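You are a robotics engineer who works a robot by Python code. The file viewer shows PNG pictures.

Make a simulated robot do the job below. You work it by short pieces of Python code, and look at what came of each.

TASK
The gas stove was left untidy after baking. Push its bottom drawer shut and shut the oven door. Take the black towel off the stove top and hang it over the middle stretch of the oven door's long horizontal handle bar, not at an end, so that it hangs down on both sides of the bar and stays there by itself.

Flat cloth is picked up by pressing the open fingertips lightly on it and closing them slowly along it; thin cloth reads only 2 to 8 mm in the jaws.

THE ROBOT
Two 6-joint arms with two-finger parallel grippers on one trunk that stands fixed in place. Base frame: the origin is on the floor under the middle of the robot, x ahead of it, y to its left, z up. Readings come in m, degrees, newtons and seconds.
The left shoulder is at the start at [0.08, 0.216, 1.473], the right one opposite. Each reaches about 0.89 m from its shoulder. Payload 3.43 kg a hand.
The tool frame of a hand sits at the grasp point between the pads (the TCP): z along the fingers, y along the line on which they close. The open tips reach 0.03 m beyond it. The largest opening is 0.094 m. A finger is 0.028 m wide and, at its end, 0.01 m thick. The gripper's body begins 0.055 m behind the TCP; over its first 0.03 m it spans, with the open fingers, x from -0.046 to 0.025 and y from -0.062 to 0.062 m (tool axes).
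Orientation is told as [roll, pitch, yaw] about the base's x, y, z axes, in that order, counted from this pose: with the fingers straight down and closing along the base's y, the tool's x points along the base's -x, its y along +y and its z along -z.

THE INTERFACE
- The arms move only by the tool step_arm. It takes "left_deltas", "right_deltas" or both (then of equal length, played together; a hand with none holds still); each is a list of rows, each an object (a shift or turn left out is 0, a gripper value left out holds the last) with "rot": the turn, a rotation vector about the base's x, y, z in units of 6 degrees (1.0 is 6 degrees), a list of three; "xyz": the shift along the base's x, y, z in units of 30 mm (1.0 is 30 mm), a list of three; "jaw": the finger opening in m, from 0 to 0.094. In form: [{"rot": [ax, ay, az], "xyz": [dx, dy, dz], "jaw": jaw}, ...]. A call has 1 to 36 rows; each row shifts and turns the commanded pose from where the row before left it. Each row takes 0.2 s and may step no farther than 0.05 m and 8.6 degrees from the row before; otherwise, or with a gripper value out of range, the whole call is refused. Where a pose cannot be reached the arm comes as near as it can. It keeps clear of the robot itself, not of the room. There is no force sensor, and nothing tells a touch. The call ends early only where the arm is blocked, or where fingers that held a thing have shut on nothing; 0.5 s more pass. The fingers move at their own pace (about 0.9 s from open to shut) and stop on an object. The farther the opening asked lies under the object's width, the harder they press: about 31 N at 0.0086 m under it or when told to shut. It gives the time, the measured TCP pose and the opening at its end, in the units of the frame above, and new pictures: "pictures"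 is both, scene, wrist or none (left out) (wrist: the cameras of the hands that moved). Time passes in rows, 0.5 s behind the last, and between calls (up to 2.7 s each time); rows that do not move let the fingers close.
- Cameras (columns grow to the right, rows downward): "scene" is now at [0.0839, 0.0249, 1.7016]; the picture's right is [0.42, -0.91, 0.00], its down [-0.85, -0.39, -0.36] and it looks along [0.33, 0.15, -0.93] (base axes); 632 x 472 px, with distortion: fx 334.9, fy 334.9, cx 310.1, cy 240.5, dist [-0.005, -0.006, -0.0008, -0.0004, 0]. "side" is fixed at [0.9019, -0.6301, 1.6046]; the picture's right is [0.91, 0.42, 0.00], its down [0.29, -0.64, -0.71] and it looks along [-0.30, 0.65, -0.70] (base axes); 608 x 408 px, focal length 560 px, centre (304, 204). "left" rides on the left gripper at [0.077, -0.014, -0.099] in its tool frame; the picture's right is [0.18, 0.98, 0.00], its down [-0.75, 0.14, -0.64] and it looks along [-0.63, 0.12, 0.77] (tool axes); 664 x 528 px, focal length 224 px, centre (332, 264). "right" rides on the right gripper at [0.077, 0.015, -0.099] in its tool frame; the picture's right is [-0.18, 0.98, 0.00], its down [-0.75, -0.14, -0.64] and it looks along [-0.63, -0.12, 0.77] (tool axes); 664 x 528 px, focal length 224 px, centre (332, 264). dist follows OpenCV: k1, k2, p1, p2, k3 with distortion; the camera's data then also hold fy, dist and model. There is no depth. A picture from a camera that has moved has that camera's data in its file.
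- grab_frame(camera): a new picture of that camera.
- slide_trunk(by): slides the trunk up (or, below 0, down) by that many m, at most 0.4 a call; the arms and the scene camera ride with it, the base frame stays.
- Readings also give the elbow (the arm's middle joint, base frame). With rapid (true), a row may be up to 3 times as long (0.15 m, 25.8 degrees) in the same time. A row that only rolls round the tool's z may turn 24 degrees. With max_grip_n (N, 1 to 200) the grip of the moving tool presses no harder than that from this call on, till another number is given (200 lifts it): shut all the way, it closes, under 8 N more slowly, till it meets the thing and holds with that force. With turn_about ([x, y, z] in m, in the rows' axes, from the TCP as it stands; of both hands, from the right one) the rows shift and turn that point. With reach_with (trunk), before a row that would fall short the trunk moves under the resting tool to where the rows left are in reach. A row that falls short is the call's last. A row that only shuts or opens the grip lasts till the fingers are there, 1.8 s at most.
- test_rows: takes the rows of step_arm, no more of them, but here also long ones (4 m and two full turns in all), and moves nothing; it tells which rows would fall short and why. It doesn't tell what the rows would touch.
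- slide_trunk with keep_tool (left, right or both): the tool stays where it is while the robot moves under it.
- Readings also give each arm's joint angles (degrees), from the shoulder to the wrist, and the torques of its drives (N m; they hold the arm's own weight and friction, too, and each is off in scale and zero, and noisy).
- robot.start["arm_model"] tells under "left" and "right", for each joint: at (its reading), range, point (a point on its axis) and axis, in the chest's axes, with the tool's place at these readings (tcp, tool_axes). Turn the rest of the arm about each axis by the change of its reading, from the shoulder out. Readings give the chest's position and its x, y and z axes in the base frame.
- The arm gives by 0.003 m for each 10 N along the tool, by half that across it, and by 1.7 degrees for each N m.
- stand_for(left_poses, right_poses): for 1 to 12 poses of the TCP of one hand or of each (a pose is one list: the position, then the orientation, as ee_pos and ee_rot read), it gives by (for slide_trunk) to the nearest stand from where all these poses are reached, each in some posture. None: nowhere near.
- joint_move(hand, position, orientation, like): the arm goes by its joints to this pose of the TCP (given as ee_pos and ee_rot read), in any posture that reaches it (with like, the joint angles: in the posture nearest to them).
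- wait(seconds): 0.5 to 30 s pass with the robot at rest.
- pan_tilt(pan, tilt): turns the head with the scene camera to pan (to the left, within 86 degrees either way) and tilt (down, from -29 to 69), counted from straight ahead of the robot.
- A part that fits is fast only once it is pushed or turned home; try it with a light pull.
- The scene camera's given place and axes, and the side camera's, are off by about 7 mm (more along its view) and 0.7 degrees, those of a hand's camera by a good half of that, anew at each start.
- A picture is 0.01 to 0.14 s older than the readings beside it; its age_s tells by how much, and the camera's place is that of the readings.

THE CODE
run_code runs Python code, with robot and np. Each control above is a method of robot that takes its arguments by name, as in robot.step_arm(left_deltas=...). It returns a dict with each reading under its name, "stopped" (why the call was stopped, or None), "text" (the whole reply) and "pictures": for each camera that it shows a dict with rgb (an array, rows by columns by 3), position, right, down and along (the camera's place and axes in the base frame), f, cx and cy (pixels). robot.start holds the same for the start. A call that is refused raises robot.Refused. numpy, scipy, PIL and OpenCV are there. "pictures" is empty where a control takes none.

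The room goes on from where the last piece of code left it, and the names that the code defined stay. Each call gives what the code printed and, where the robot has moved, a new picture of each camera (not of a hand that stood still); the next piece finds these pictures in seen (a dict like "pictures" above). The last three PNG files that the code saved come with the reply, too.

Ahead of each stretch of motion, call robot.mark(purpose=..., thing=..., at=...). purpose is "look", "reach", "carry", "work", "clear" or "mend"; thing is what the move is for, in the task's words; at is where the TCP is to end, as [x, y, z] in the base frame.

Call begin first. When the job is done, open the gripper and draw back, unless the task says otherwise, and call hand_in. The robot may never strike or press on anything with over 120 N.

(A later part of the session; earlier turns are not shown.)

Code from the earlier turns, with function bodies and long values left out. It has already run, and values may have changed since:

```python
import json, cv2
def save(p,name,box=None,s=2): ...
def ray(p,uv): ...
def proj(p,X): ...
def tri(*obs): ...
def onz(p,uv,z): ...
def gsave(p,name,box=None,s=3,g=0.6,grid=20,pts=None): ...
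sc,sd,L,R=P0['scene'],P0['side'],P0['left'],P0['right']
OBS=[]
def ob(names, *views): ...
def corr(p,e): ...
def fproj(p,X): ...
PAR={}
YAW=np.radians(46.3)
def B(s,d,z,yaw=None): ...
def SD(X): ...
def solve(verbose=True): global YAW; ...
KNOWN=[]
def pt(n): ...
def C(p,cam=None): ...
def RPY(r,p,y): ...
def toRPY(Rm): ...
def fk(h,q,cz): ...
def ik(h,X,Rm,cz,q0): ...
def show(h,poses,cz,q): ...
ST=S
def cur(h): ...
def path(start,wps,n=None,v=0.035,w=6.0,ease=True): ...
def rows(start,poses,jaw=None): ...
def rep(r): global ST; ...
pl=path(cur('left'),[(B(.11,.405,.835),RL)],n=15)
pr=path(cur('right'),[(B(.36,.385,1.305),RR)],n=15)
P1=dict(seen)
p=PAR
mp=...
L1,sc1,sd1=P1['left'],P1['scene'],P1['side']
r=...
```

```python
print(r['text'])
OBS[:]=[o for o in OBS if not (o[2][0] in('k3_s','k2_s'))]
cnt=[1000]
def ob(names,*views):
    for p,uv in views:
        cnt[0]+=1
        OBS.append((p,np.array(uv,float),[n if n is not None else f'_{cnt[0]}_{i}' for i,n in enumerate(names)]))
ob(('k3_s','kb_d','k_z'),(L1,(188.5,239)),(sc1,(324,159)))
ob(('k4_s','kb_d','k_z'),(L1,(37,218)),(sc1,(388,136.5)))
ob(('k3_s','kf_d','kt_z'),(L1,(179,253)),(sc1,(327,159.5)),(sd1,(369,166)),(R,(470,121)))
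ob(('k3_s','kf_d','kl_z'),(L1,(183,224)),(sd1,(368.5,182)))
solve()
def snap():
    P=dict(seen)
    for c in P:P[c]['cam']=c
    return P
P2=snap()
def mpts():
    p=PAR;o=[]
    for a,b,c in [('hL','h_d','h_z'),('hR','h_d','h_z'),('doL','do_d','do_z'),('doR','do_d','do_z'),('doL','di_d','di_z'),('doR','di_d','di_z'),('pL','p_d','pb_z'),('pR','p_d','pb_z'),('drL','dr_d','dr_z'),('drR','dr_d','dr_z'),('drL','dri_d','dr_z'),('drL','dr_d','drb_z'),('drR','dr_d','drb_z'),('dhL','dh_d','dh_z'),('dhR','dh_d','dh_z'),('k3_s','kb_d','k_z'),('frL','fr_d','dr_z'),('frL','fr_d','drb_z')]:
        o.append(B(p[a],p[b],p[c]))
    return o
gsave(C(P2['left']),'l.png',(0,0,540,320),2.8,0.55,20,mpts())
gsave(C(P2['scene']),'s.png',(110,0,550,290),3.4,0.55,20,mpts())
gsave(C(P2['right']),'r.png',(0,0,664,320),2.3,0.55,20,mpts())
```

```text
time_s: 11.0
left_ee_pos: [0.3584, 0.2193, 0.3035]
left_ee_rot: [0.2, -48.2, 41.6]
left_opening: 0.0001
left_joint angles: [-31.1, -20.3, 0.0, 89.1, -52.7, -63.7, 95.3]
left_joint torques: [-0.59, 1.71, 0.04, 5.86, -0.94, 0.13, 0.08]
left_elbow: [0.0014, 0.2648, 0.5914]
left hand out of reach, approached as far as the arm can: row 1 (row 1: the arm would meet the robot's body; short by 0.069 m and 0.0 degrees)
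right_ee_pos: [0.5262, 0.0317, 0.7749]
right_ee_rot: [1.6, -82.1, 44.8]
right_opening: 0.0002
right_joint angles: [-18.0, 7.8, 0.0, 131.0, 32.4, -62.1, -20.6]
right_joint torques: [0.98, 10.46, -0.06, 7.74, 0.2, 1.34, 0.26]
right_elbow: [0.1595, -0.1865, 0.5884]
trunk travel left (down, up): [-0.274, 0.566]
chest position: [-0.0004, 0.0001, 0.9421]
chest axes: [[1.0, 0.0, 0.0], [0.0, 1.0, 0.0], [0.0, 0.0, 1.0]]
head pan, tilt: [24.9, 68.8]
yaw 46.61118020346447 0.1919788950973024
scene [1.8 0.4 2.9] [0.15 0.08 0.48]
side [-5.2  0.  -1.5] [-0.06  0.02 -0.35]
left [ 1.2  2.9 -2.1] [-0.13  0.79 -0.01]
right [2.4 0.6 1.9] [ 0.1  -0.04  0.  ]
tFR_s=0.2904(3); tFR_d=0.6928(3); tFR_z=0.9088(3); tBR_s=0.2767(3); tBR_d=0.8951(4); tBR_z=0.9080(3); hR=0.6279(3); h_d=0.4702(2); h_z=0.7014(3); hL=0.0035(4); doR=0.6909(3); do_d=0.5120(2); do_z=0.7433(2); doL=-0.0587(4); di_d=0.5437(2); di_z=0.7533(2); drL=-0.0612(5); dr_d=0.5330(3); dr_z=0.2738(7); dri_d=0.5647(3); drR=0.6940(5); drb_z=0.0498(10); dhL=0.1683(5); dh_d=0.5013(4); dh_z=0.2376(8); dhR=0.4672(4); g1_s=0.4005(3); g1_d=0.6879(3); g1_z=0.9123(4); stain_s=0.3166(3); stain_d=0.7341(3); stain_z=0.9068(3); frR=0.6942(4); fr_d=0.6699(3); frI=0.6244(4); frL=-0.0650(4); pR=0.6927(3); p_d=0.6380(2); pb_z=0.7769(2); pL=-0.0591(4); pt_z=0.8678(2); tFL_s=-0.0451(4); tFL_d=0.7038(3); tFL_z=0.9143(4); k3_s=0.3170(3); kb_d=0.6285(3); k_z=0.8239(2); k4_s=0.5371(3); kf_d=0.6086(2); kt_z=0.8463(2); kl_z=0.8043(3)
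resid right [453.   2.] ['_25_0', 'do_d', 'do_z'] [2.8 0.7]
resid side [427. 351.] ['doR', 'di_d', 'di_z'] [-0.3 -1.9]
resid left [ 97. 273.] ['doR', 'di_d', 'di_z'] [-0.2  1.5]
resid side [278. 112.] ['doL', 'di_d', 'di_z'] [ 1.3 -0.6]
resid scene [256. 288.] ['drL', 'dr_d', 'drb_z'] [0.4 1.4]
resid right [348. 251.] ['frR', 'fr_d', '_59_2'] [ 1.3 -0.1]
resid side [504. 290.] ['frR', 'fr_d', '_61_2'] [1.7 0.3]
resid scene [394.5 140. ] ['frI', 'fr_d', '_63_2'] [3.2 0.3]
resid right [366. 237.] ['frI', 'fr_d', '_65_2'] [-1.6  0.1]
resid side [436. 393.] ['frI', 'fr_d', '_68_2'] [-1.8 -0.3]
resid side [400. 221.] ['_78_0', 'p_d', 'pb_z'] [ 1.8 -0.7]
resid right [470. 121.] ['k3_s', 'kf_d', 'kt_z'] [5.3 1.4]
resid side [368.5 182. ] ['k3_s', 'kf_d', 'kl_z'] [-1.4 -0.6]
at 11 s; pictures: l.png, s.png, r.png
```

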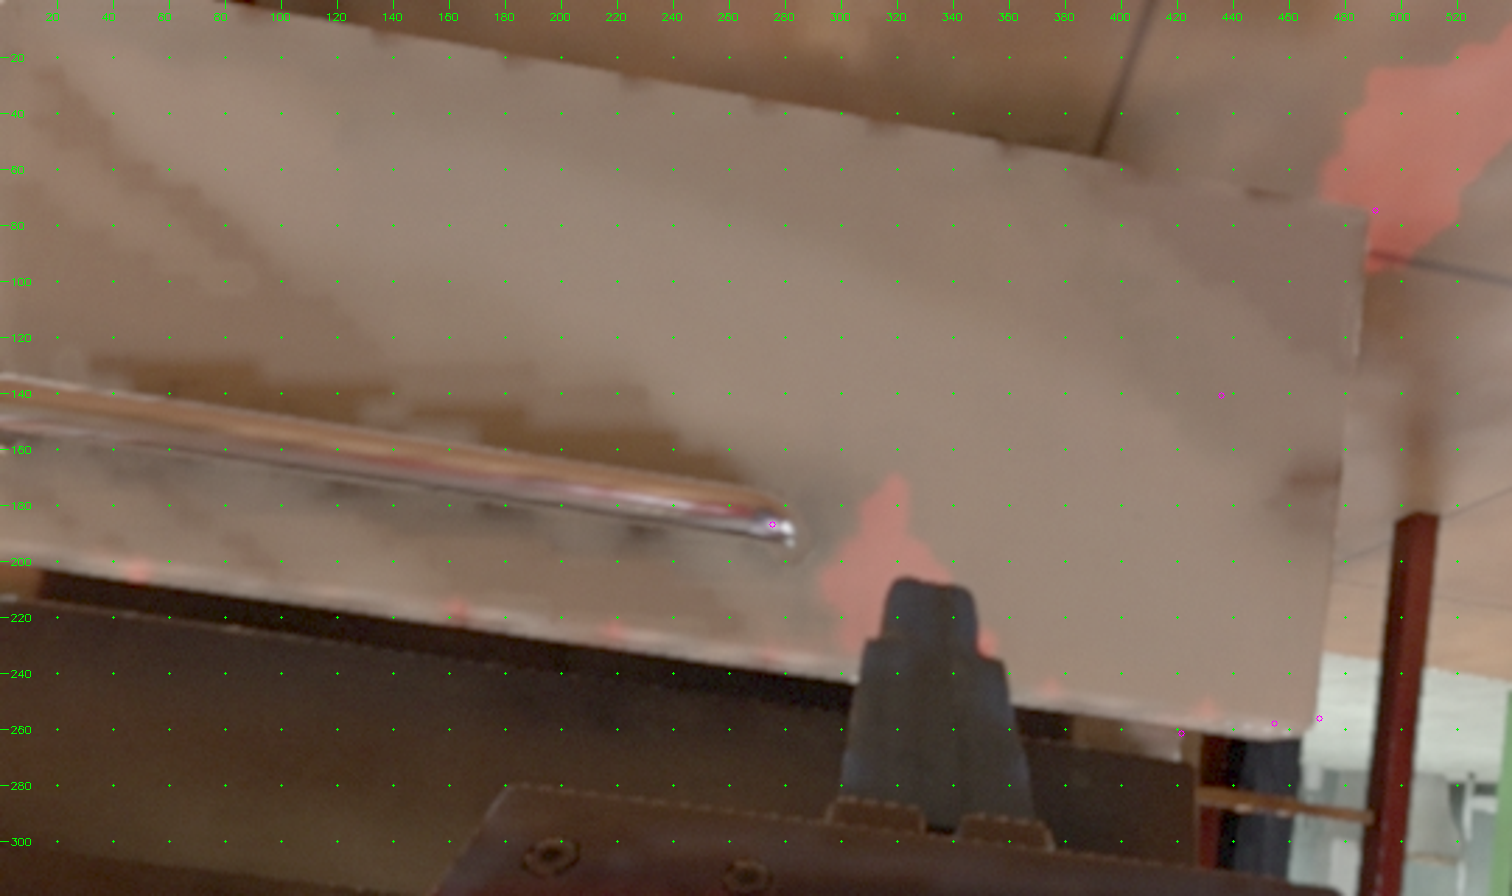

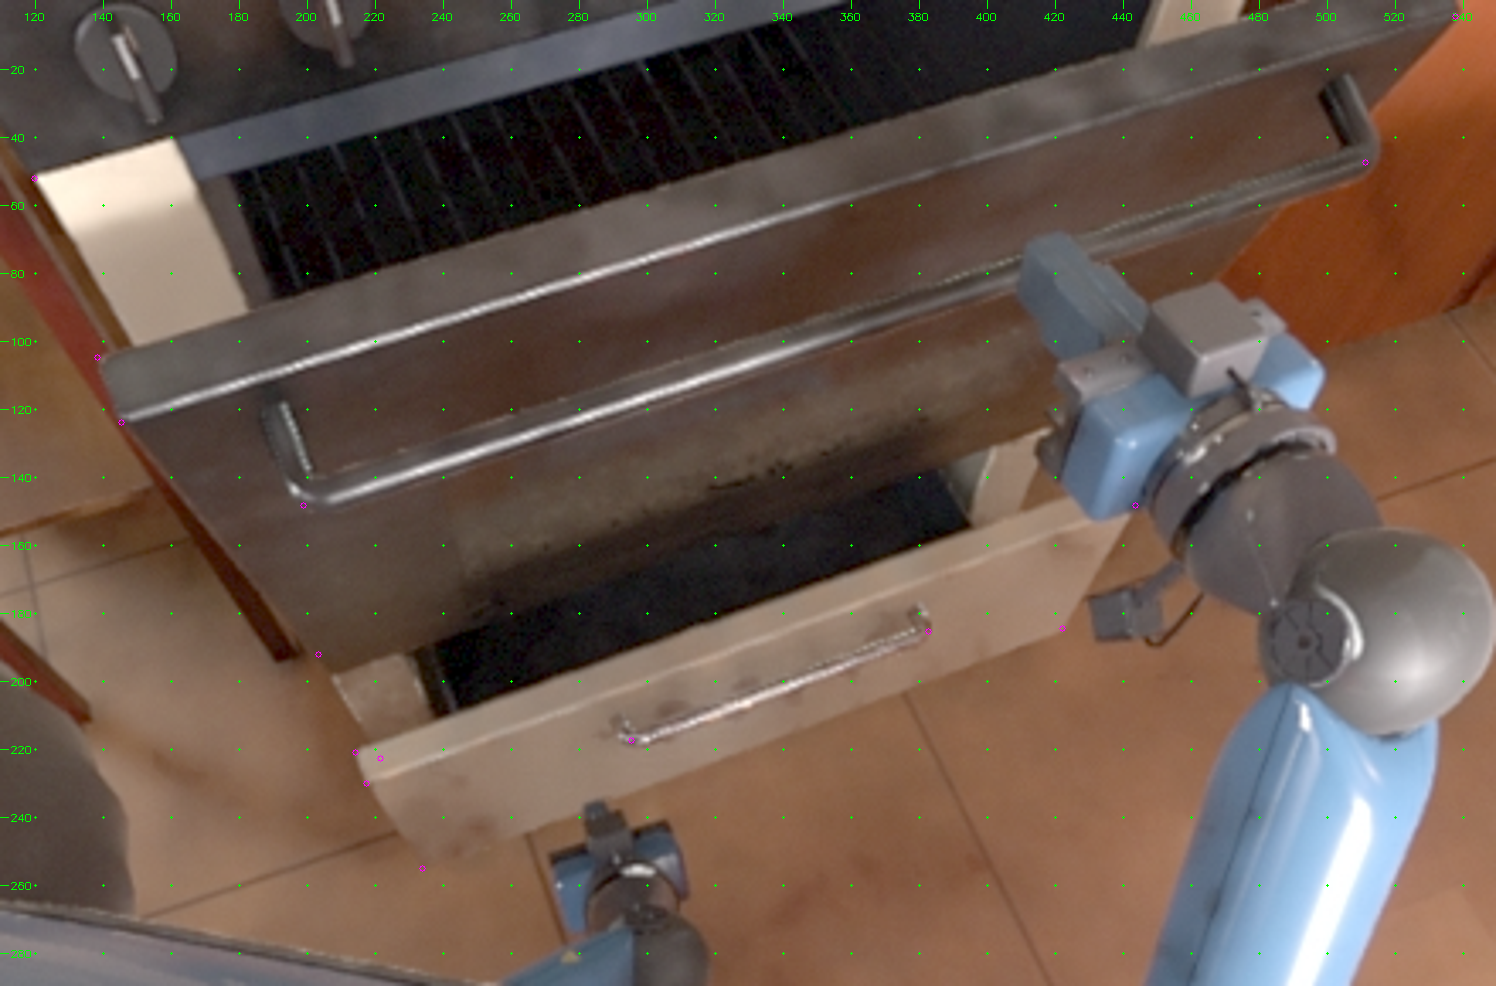

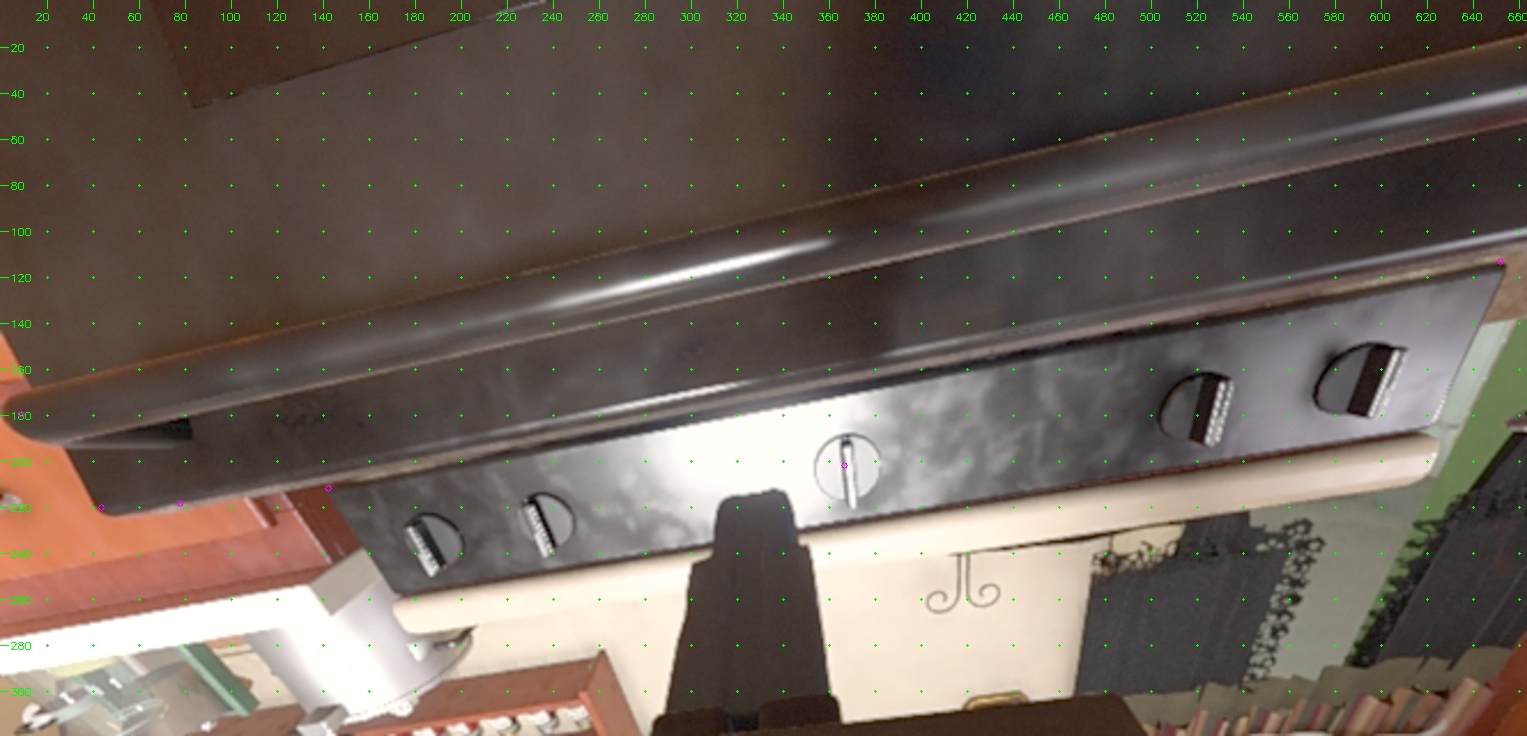

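```python
L2,sc2,R2=P2['left'],P2['scene'],P2['right']
OBS[:]=[o for o in OBS if tuple(o[1]) not in [(453,2),(394.5,140),(470,121)]]
ob(('drL','dr_d','dr_z'),(L2,(469.5,259.5)),(sc2,(218,229.8)))
ob(('drL','dri_d','dr_z'),(sc2,(214.5,220.5)))
ob(('drL','dr_d','drb_z'),(L2,(488.5,74)),(sc2,(234,254.5)))
ob((None,'dr_d','drb_z'),(L2,(100,2)),(L2,(300,39.5)))
ob(('dhL','dh_d','dh_z'),(L2,(277,186)),(sc2,(294.5,218)))
ob(('dhR','dh_d','dh_z'),(sc2,(383,184.5)))
ob((None,'dh_d','dh_z'),(L2,(40,147.5)),(L2,(200,173)))
ob(('hL','h_d','h_z'),(sc2,(199.5,148)))
ob(('hR','h_d','h_z'),(sc2,(513,46)))
ob((None,'h_d','h_z'),(sc2,(300,116)),(R2,(100,162)),(R2,(340,106.5)),(R2,(600,48)))
ob(('doL','do_d','do_z'),(sc2,(145,123.8)))
ob(('doL','di_d','di_z'),(sc2,(139,104.7)))
ob(('doR','do_d','do_z'),(R2,(42,223.5)))
ob(('pL','p_d','pb_z'),(sc2,(120.5,51.5)),(R2,(653.5,113.5)))
ob(('k3_s','kb_d','k_z'),(R2,(368,202.5)))
ob(('k4_s','kb_d','k_z'),(R2,(237.5,226)))
ob(('k3_s','kf_d','kt_z'),(R2,(370,220)))
ob(('k2_s','kb_d','k_z'),(R2,(519,177)),(sc1,(256,182.5)))
ob((None,'p_d','pt_z'),(R2,(200,254)),(R2,(560,196.5)))
ob(('frL','fr_d',None),(sc2,(123,57)),(sc2,(148,100)),(sc2,(207.5,199)),(sc2,(218,217)))
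solve()
RL2=RPY(0,-46,42)
pl=path(cur('left'),[(B(.10,.48,.255),RL2),(B(.10,.54,.25),RL2),(B(.10,.615,.25),RL2)],v=.02)
show('left',pl,.942,ST['left_joint angles'])
print(robot.test_rows(left_deltas=rows(cur('left'),pl))['text'])
```

```text
yaw 46.491006130460164 0.11931602018502968
scene [-0.1 -2.2  5.2] [0.01 0.26 0.58]
side [-6.7  0.1 -0.7] [-0.11  0.05 -0.22]
left [ 0.6  3.5 -1.9] [ 0.01  0.62 -0.05]
right [-0.3 -1.2  2.7] [-0.02 -0.03 -0.02]
tFR_s=0.2902(2); tFR_d=0.6915(2); tFR_z=0.9072(3); tBR_s=0.2759(3); tBR_d=0.8943(3); tBR_z=0.9062(3); hR=0.6281(2); h_d=0.4688(1); h_z=0.7028(1); hL=0.0053(3); doR=0.6911(2); do_d=0.5108(1); do_z=0.7443(1); doL=-0.0573(2); di_d=0.5423(1); di_z=0.7538(2); drL=-0.0576(2); dr_d=0.5308(2); dr_z=0.2781(2); dri_d=0.5621(2); drR=0.6933(3); drb_z=0.0514(2); dhL=0.1670(2); dh_d=0.5007(2); dh_z=0.2360(2); dhR=0.4680(3); g1_s=0.4002(2); g1_d=0.6871(2); g1_z=0.9107(3); stain_s=0.3162(2); stain_d=0.7331(2); stain_z=0.9051(3); frR=0.6943(3); fr_d=0.6676(2); frI=0.6259(3); frL=-0.0634(3); pR=0.6924(2); p_d=0.6367(1); pb_z=0.7768(2); pL=-0.0572(3); pt_z=0.8681(2); tFL_s=-0.0457(3); tFL_d=0.7036(2); tFL_z=0.9129(3); k3_s=0.3173(2); kb_d=0.6278(2); k_z=0.8244(2); k4_s=0.5365(2); kf_d=0.6095(2); kt_z=0.8462(2); kl_z=0.8043(2); k2_s=0.0980(2)
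resid side [427. 351.] ['doR', 'di_d', 'di_z'] [-0.3 -1.7]
resid left [ 97. 273.] ['doR', 'di_d', 'di_z'] [-0.4  1.3]
resid side [504. 290.] ['frR', 'fr_d', '_61_2'] [1.4 0.3]
resid right [366. 237.] ['frI', 'fr_d', '_65_2'] [-2.4  0.2]
resid side [436. 393.] ['frI', 'fr_d', '_68_2'] [-1.4 -0.3]
resid side [323. 140.] ['frL', 'fr_d', '_71_2'] [-1.5 -0. ]
resid side [400. 221.] ['_78_0', 'p_d', 'pb_z'] [ 1.8 -0.7]
[0.108 0.411 0.299] [-29. -20.   0.  88. -53. -62.  95.] 0.0 elbow [0.   0.26 0.59] [-0.18  0.19  0.59] wrist [0.25 0.12 0.44] cam [0.27 0.14 0.31]
[0.106 0.421 0.29 ] [-26. -19.   0.  86. -53. -59.  94.] 0.0 elbow [0.   0.25 0.59] [-0.17  0.19  0.59] wrist [0.25 0.13 0.43] cam [0.27 0.15 0.3 ]
[0.104 0.436 0.279] [-21. -18.   0.  83. -54. -54.  92.] 0.0 elbow [0.01 0.24 0.59] [-0.16  0.18  0.59] wrist [0.26 0.14 0.42] cam [0.28 0.16 0.29]
[0.102 0.451 0.268] [-17. -16.   0.  79. -55. -50.  91.] 0.0 elbow [0.02 0.23 0.58] [-0.15  0.18  0.58] wrist [0.27 0.16 0.41] cam [0.29 0.17 0.28]
[0.101 0.467 0.26 ] [-12. -14.   0.  77. -55. -46.  89.] 0.0 elbow [0.03 0.23 0.58] [-0.14  0.18  0.58] wrist [0.28 0.17 0.4 ] cam [0.3  0.19 0.27]
[0.1   0.484 0.254] [ -8. -13.   0.  74. -55. -43.  86.] 0.0 elbow [0.04 0.22 0.58] [-0.13  0.19  0.58] wrist [0.3  0.18 0.4 ] cam [0.31 0.2  0.27]
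[0.1   0.502 0.251] [ -5. -11.   0.  72. -55. -40.  84.] 0.0 elbow [0.05 0.22 0.58] [-0.11  0.19  0.58] wrist [0.31 0.2  0.39] cam [0.33 0.21 0.26]
[0.1   0.521 0.25 ] [ -1.  -9.   0.  70. -54. -37.  81.] 0.0 elbow [0.06 0.22 0.58] [-0.1   0.2   0.58] wrist [0.32 0.21 0.39] cam [0.34 0.23 0.26]
[0.1  0.54 0.25] [  2.  -7.   0.  68. -53. -35.  78.] 0.0 elbow [0.07 0.22 0.58] [-0.09  0.21  0.58] wrist [0.33 0.22 0.39] cam [0.35 0.24 0.26]
[0.1   0.559 0.25 ] [  5.  -4.   0.  66. -53. -33.  76.] 0.0 elbow [0.09 0.22 0.58] [-0.08  0.22  0.58] wrist [0.35 0.24 0.39] cam [0.36 0.25 0.26]
[0.1   0.577 0.25 ] [  7.  -2.   0.  63. -52. -31.  73.] 0.0 elbow [0.1  0.22 0.58] [-0.08  0.23  0.58] wrist [0.36 0.25 0.39] cam [0.38 0.27 0.26]
[0.1   0.596 0.25 ] [  9.   0.   0.  60. -51. -30.  71.] 0.0 elbow [0.12 0.22 0.58] [-0.07  0.24  0.58] wrist [0.37 0.26 0.39] cam [0.39 0.28 0.26]
[0.1   0.609 0.25 ] [ 11.   2.   0.  58. -51. -29.  70.] 0.0 elbow [0.13 0.23 0.58] [-0.06  0.25  0.58] wrist [0.38 0.27 0.39] cam [0.4  0.29 0.26]
[0.1   0.615 0.25 ] [ 12.   3.   0.  57. -51. -28.  70.] 0.0 elbow [0.13 0.23 0.58] [-0.06  0.26  0.58] wrist [0.39 0.28 0.39] cam [0.4  0.29 0.26]
every row is in reach
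at 11 s; pictures: scene, side
```

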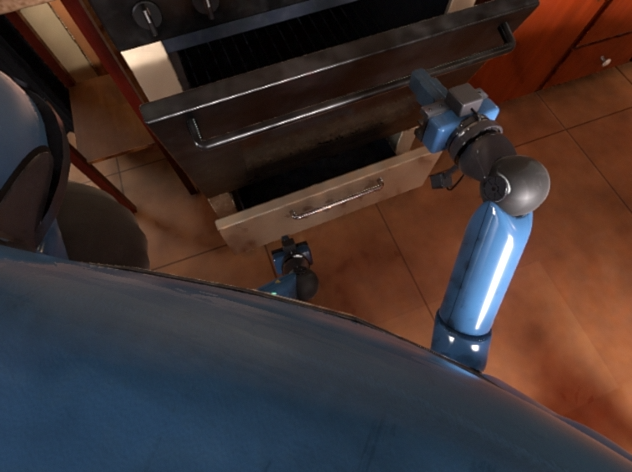

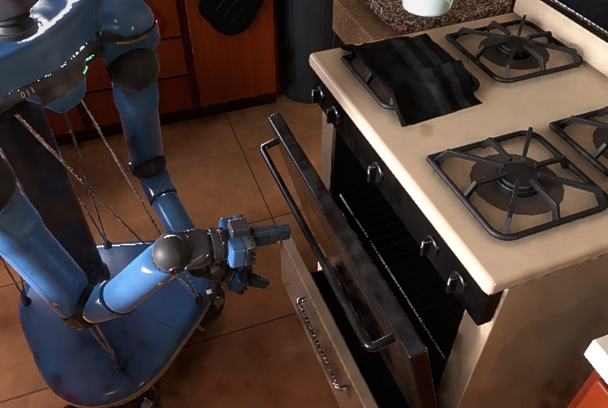

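```python
def go(h,poses,jaw=None,pictures='none',start=None,**k):
    a={h+'_deltas':rows(start or cur(h),poses,jaw)}
    if pictures!='none': a['pictures']=pictures
    r=robot.step_arm(**a,**k);rep(r)
    for l in r['text'].split('\n'):
        if any(w in l for w in('reach','block','short','stopp','back')): print('!!',l)
    return r
robot.mark(purpose='reach',thing='bottom drawer',at=B(.10,.49,.25).tolist())
r=go('left',path(cur('left'),[(B(.103,.452,.268),RPY(0,-47,42)),(B(.10,.49,.25),RL2)],v=.03))
robot.mark(purpose='work',thing='bottom drawer',at=B(.10,.61,.25).tolist())
ds=[.497,.505,.518,.533,.548,.563,.577,.589,.598,.604,.608,.610]
r=go('left',[(B(.10,d,.25),RL2) for d in ds],pictures='both')
```

```text
t 12.7 stopped None chest [-0.0003, 0.0001, 0.942]
left [0.0995 0.4899 0.2504] [-0.2, -46.0, 42.4] 0.0001 [-7.2, -11.7, 0.0, 72.5, -55.3, -41.5, 86.4] [-0.43, 3.91, -0.19, 5.6, -0.62, 0.27, 0.01]
right [0.3598 0.3858 0.773 ] [1.8, -81.9, 44.8] 0.0002 [-18.0, 7.8, 0.0, 130.9, 32.4, -62.1, -20.7] [1.01, 10.59, -0.47, 7.94, 0.23, 1.37, 0.13]
t 15.6 stopped None chest [0.0009, -0.0013, 0.9416]
left [0.1011 0.5972 0.2496] [0.1, -45.5, 41.5] 0.0001 [9.9, 0.7, 0.0, 60.0, -49.9, -29.4, 69.4] [7.11, 19.22, 0.29, 10.32, -2.05, 0.17, 0.05]
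right [0.3586 0.3859 0.7735] [1.8, -82.0, 44.8] 0.0002 [-18.2, 7.9, 0.0, 130.8, 32.3, -62.0, -20.6] [1.32, 11.34, -0.23, 7.84, 0.03, 1.35, 0.11]
at 16 s; pictures: scene, left, side
```

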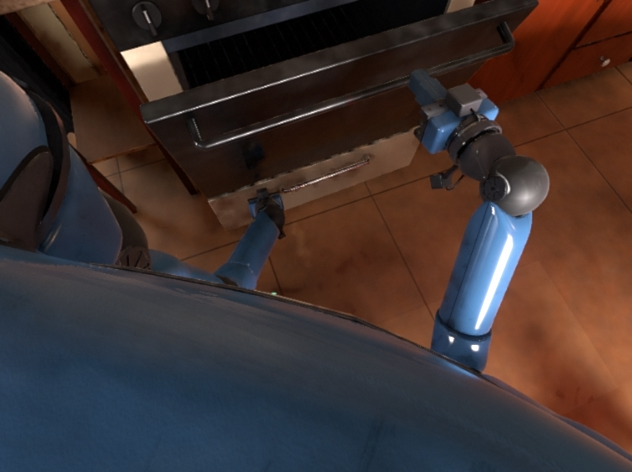

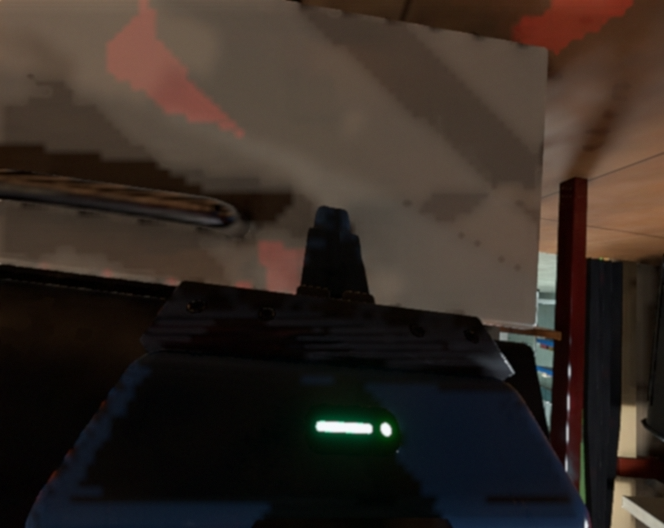

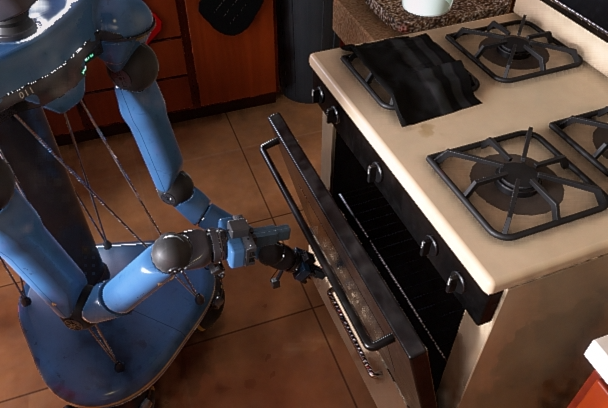

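```python
P3=snap();p=PAR
def drp(dd): return [B(p['drL'],dd,p['dr_z']),B(p['drR'],dd,p['dr_z']),B(p['drL'],dd,p['drb_z']),B(p['drR'],dd,p['drb_z']),B(p['dhL'],dd-.030,p['dh_z']),B(p['dhR'],dd-.030,p['dh_z'])]
gsave(C(P3['left']),'l.png',(0,0,664,420),2.3,0.5,20,drp(.6365))
gsave(C(P3['scene']),'s.png',(190,110,440,250),6,0.55,10,drp(.6365))
gsave(C(P3['side']),'d.png',(270,230,450,408),6,0.55,10,drp(.6365))
```

```text
at 16 s; pictures: l.png, s.png, d.png
```

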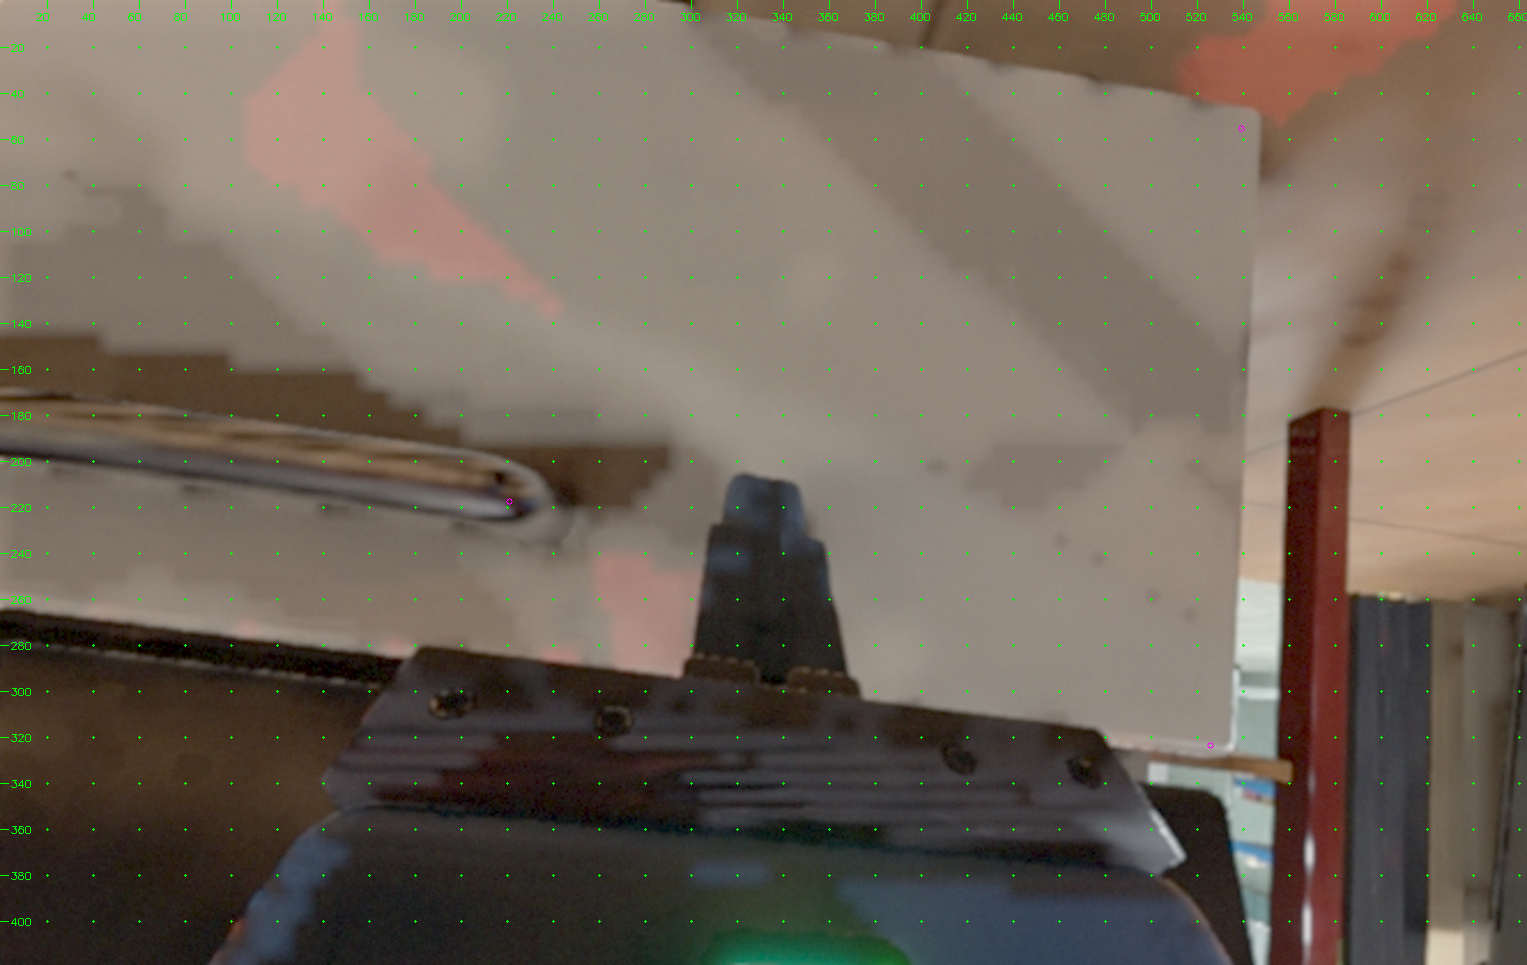

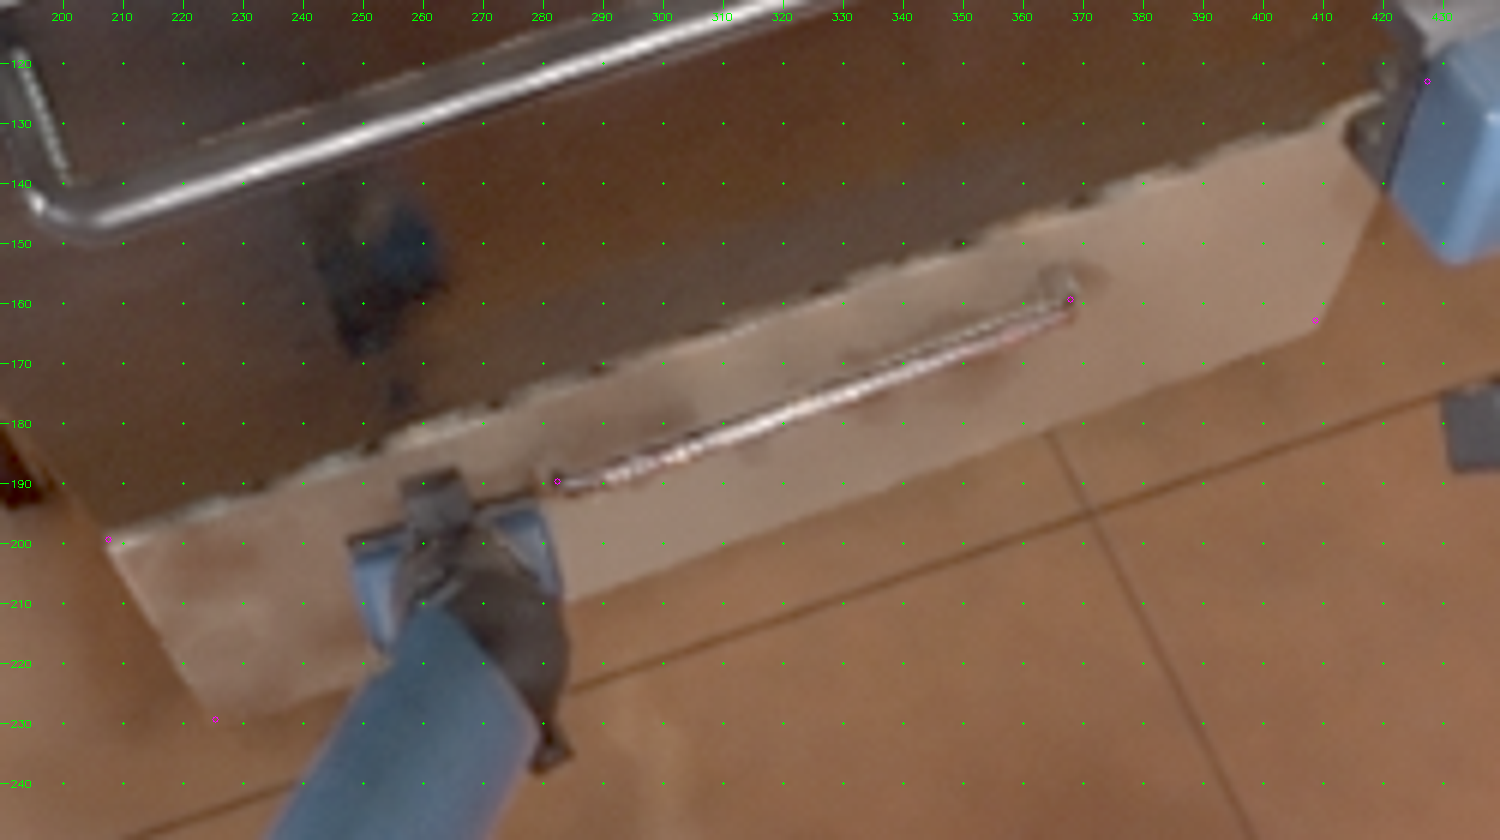

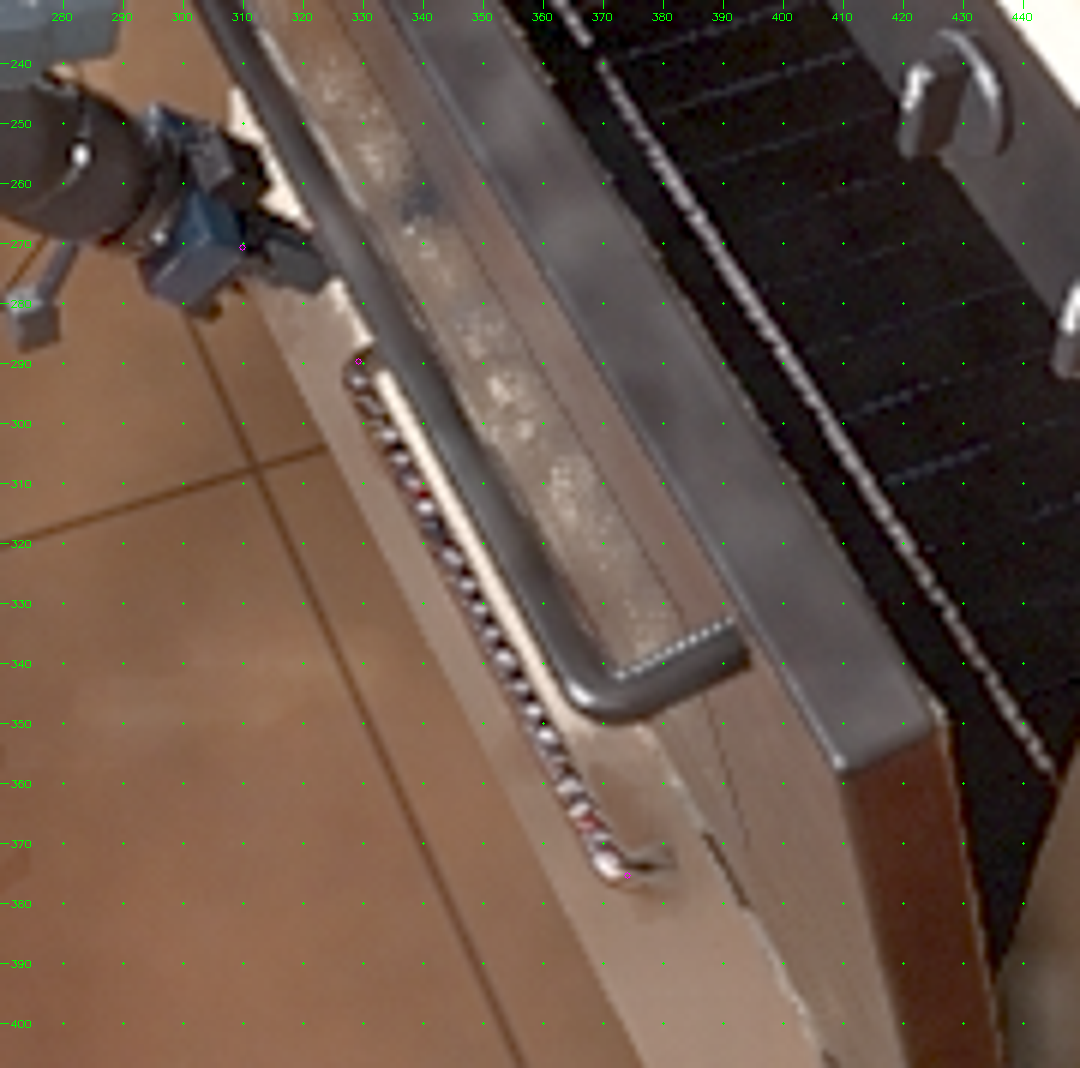

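```python
n=B(0,1,0)
r=robot.step_arm(left_deltas=[{'xyz':(n*.003/.03).tolist()},{'xyz':(n*.002/.03).tolist()}],pictures='both');rep(r)
P4=r['pictures']
def shift(a,b,box):
    f=lambda p:cv2.cvtColor(p['rgb'],cv2.COLOR_RGB2GRAY)[box[1]:box[3],box[0]:box[2]].astype(np.float32)
    W=np.eye(2,3,dtype=np.float32)
    c,W=cv2.findTransformECC(f(a),f(b),W,cv2.MOTION_TRANSLATION);return round(c,3),W[:,2].round(2)
g=robot.grab_frame(camera='side')['pictures']['side']
print('side',shift(P3['side'],g,(355,355,385,385)))
print('scene',shift(P3['scene'],P4['scene'],(330,150,380,178)),shift(P3['scene'],P4['scene'],(180,110,230,155)))
print('left drawer',shift(P3['left'],P4['left'],(500,290,552,335)),'door',shift(P3['left'],P4['left'],(515,340,550,400)))
```

```text
t 16.3 stopped None chest [0.0007, -0.0014, 0.9415]
left [0.1011 0.5973 0.2498] [0.3, -45.2, 41.3] 0.0001 [10.1, 0.7, 0.0, 60.2, -48.8, -29.5, 68.2] [10.57, 24.11, 0.37, 12.72, -3.08, 0.25, 0.03]
right [0.3606 0.3839 0.776 ] [1.8, -82.0, 44.8] 0.0002 [-18.0, 7.9, 0.0, 130.9, 32.4, -62.2, -20.7] [0.52, 11.21, -1.02, 8.64, 0.07, 1.11, 0.31]
side (1.0, array([ 0.02, -0.  ], dtype=float32))
scene (0.939, array([0.33, 0.03], dtype=float32)) (0.996, array([ 0.24, -0.05], dtype=float32))
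left drawer (0.97, array([0.59, 0.62], dtype=float32)) door (0.992, array([0.6 , 0.77], dtype=float32))
at 16 s; pictures: scene, side
```

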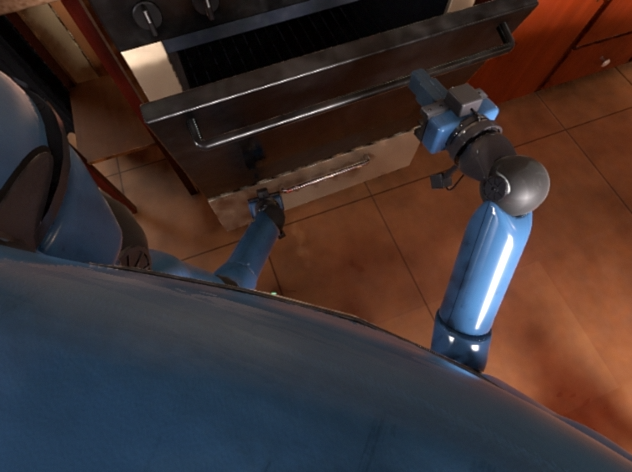

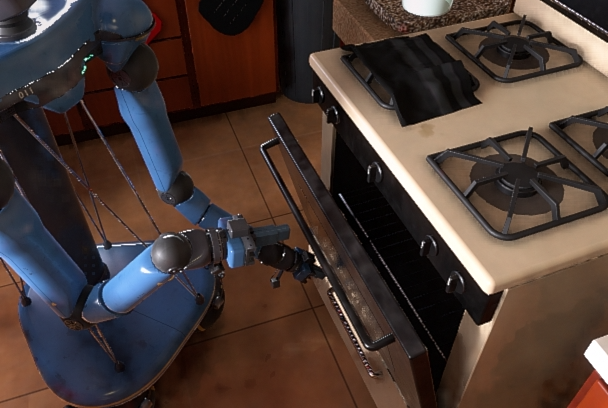

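```python
robot.mark(purpose='clear',thing='bottom drawer',at=B(.10,.45,.42).tolist())
st=(B(.10,.615,.25),RL2)
r=go('left',path(st,[(B(.10,.56,.265),RL2),(B(.10,.45,.42),RPY(0,-42,42))],v=.038),start=st)
RR2=RPY(0,-85,np.degrees(YAW))
hd,hz=.65,.29
rad=np.hypot(PAR['h_d']-hd,PAR['h_z']-hz);a0=np.degrees(np.arctan2(hd-PAR['h_d'],PAR['h_z']-hz));print(rad,a0)
def doorp(a): 
    a=np.radians(a);return B(.34,hd-rad*np.sin(a),hz+rad*np.cos(a))-RR2[:,2]*.040,RR2
robot.mark(purpose='reach',thing='oven door',at=doorp(a0+1.6)[0].tolist())
r=go('right',path(cur('right'),[doorp(a0+1.6)],v=.025),pictures='both')
```

```text
t 18.4 stopped None chest [0.0004, 0.0013, 0.9419]
left [0.099  0.4478 0.4196] [0.0, -41.9, 41.8] 0.0001 [-13.9, -23.9, 0.0, 116.4, -36.0, -69.9, 61.6] [-0.72, 1.66, 0.07, 6.93, -0.69, 0.43, 0.04]
right [0.3585 0.3852 0.7744] [1.8, -81.9, 44.8] 0.0002 [-18.1, 7.8, 0.0, 131.0, 32.3, -62.1, -20.6] [0.78, 10.96, 0.29, 8.37, 0.02, 1.16, 0.12]
0.45084621092996613 23.69882559534098
t 20.0 stopped None chest [0.0005, 0.0013, 0.9419]
left [0.0994 0.4481 0.4192] [0.0, -42.1, 41.8] 0.0001 [-13.9, -23.8, 0.0, 116.2, -36.1, -69.9, 61.7] [-0.67, 1.36, -0.15, 7.55, -0.68, 0.45, 0.03]
right [0.342  0.4171 0.7018] [-4.4, -85.0, 50.9] 0.0002 [-23.1, 2.7, 0.0, 119.3, 35.4, -43.2, -29.9] [0.48, 10.61, 0.08, 9.82, 0.24, 1.13, 0.22]
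at 20 s; pictures: scene, right, left, side
```

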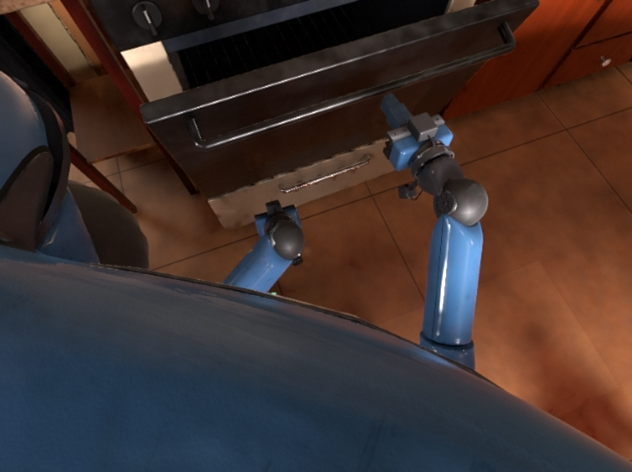

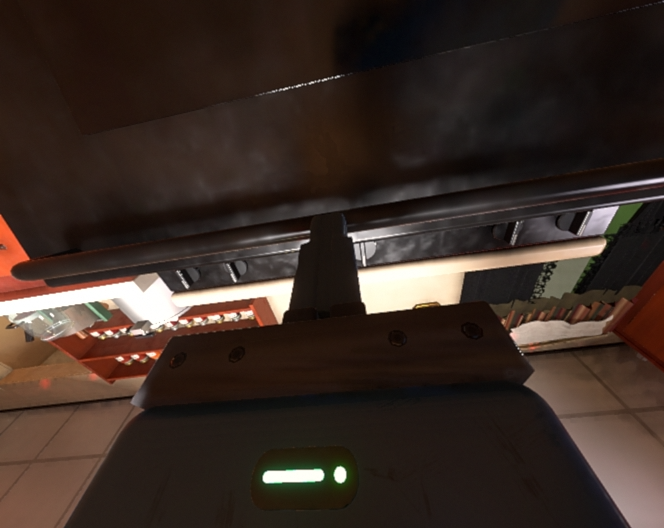

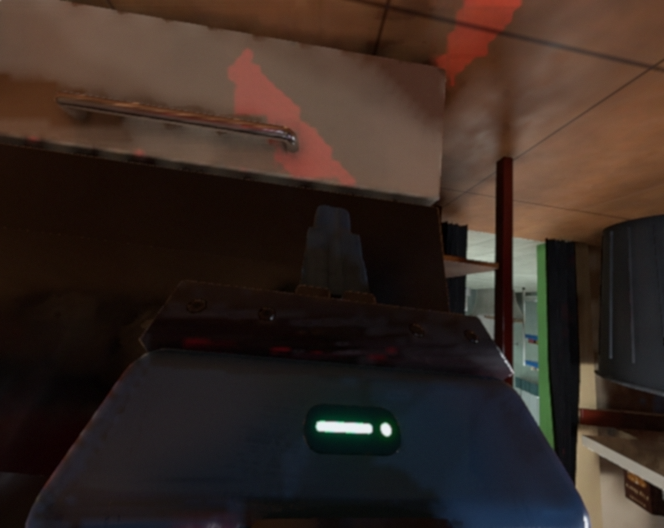

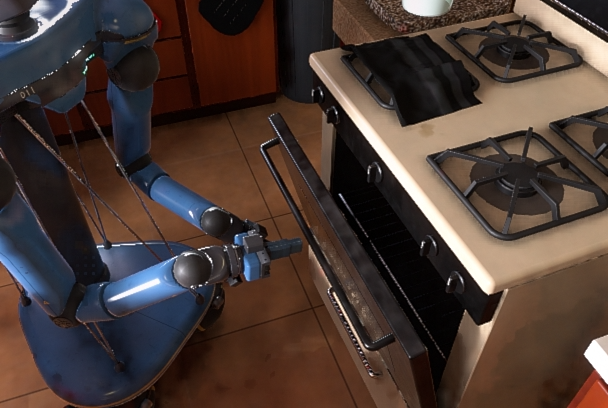

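```python
P5=snap()
X,Rm=cur('right')
bp=[B(s,PAR['h_d'],PAR['h_z']) for s in np.arange(.1,.65,.05)]
gsave(C(P5['right']),'r.png',(0,120,664,340),2.3,0.5,20,bp+[X+Rm@[a,b,.03] for a in (.012,) for b in (-.01,.01)])
gsave(C(P5['left']),'l.png',(0,0,540,320),2.8,0.5,20,drp(.6365))
```

```text
at 20 s; pictures: r.png, l.png
```

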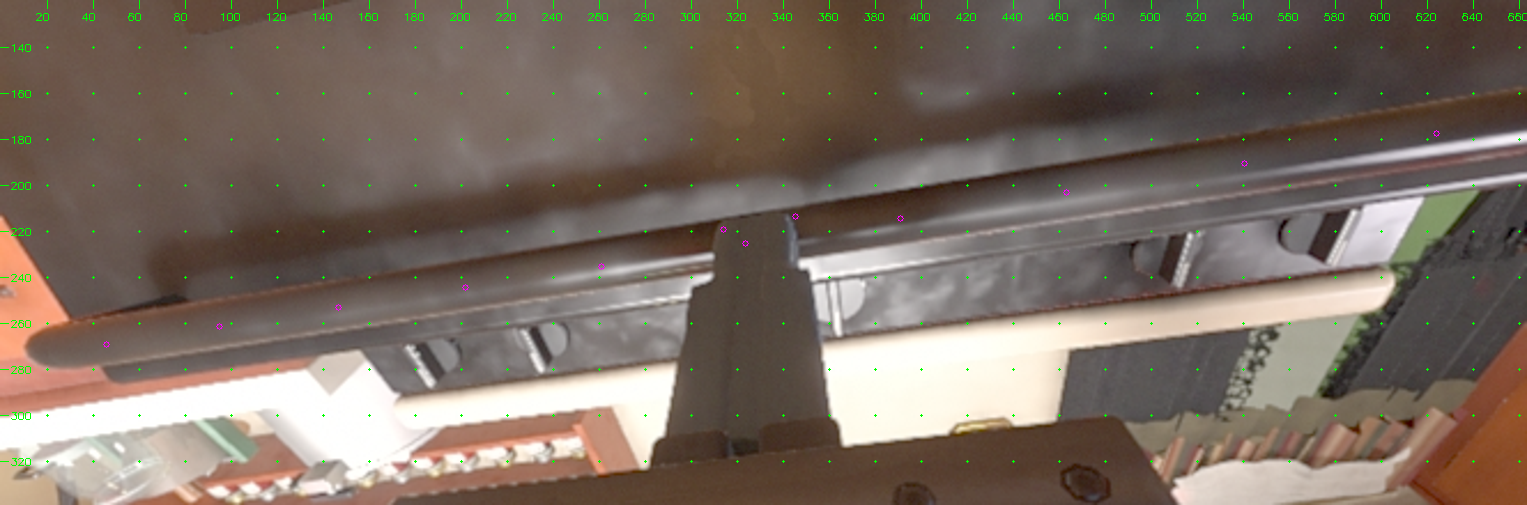

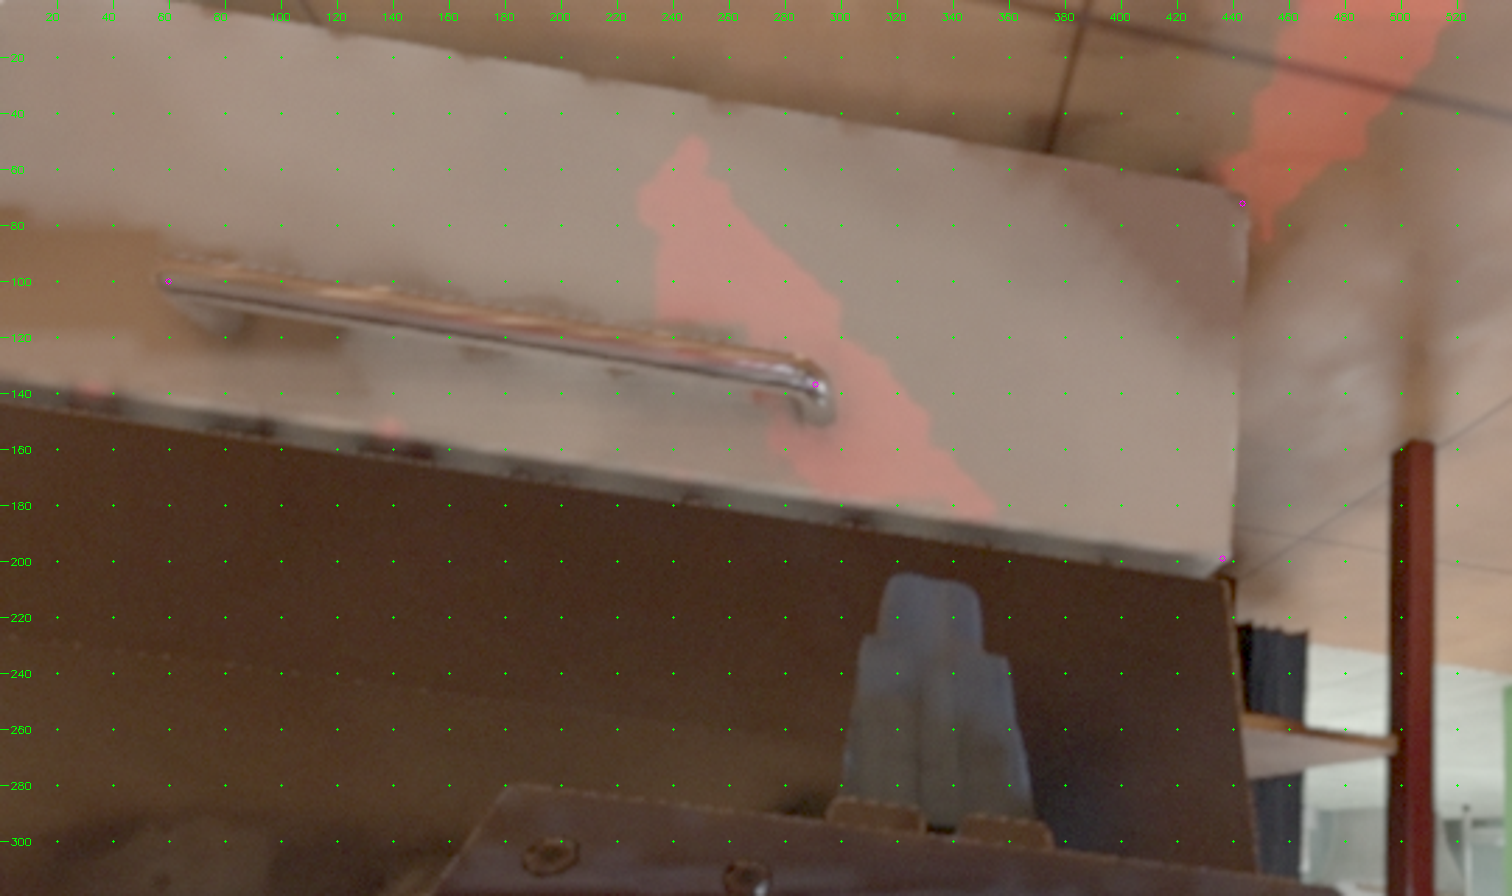

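```python
angs=[24.4,23.3,21.8,20.0,18.2,16.4,14.6,13.0,11.6,10.4,9.5,8.9,8.5]
robot.mark(purpose='work',thing='oven door',at=doorp(8.5)[0].tolist())
r=go('right',[doorp(a) for a in angs],pictures='both');print(SD(doorp(8.5)[0]))
```

```text
t 23.1 stopped None chest [-0.0016, 0.0, 0.9423]
left [0.1    0.4485 0.421 ] [0.1, -42.1, 41.9] 0.0001 [-14.1, -23.8, 0.0, 116.3, -36.1, -70.0, 61.8] [-0.73, 1.49, 0.35, 7.22, -0.67, 0.48, 0.07]
right [0.3389 0.5406 0.7418] [1.7, -85.2, 44.7] 0.0002 [-29.7, 22.0, 0.0, 100.2, 26.4, -40.2, -22.1] [-0.18, 15.98, -0.23, 5.67, -0.24, 0.52, 0.12]
[0.34       0.5435129  0.73938028]
at 23 s; pictures: scene, right, side
```

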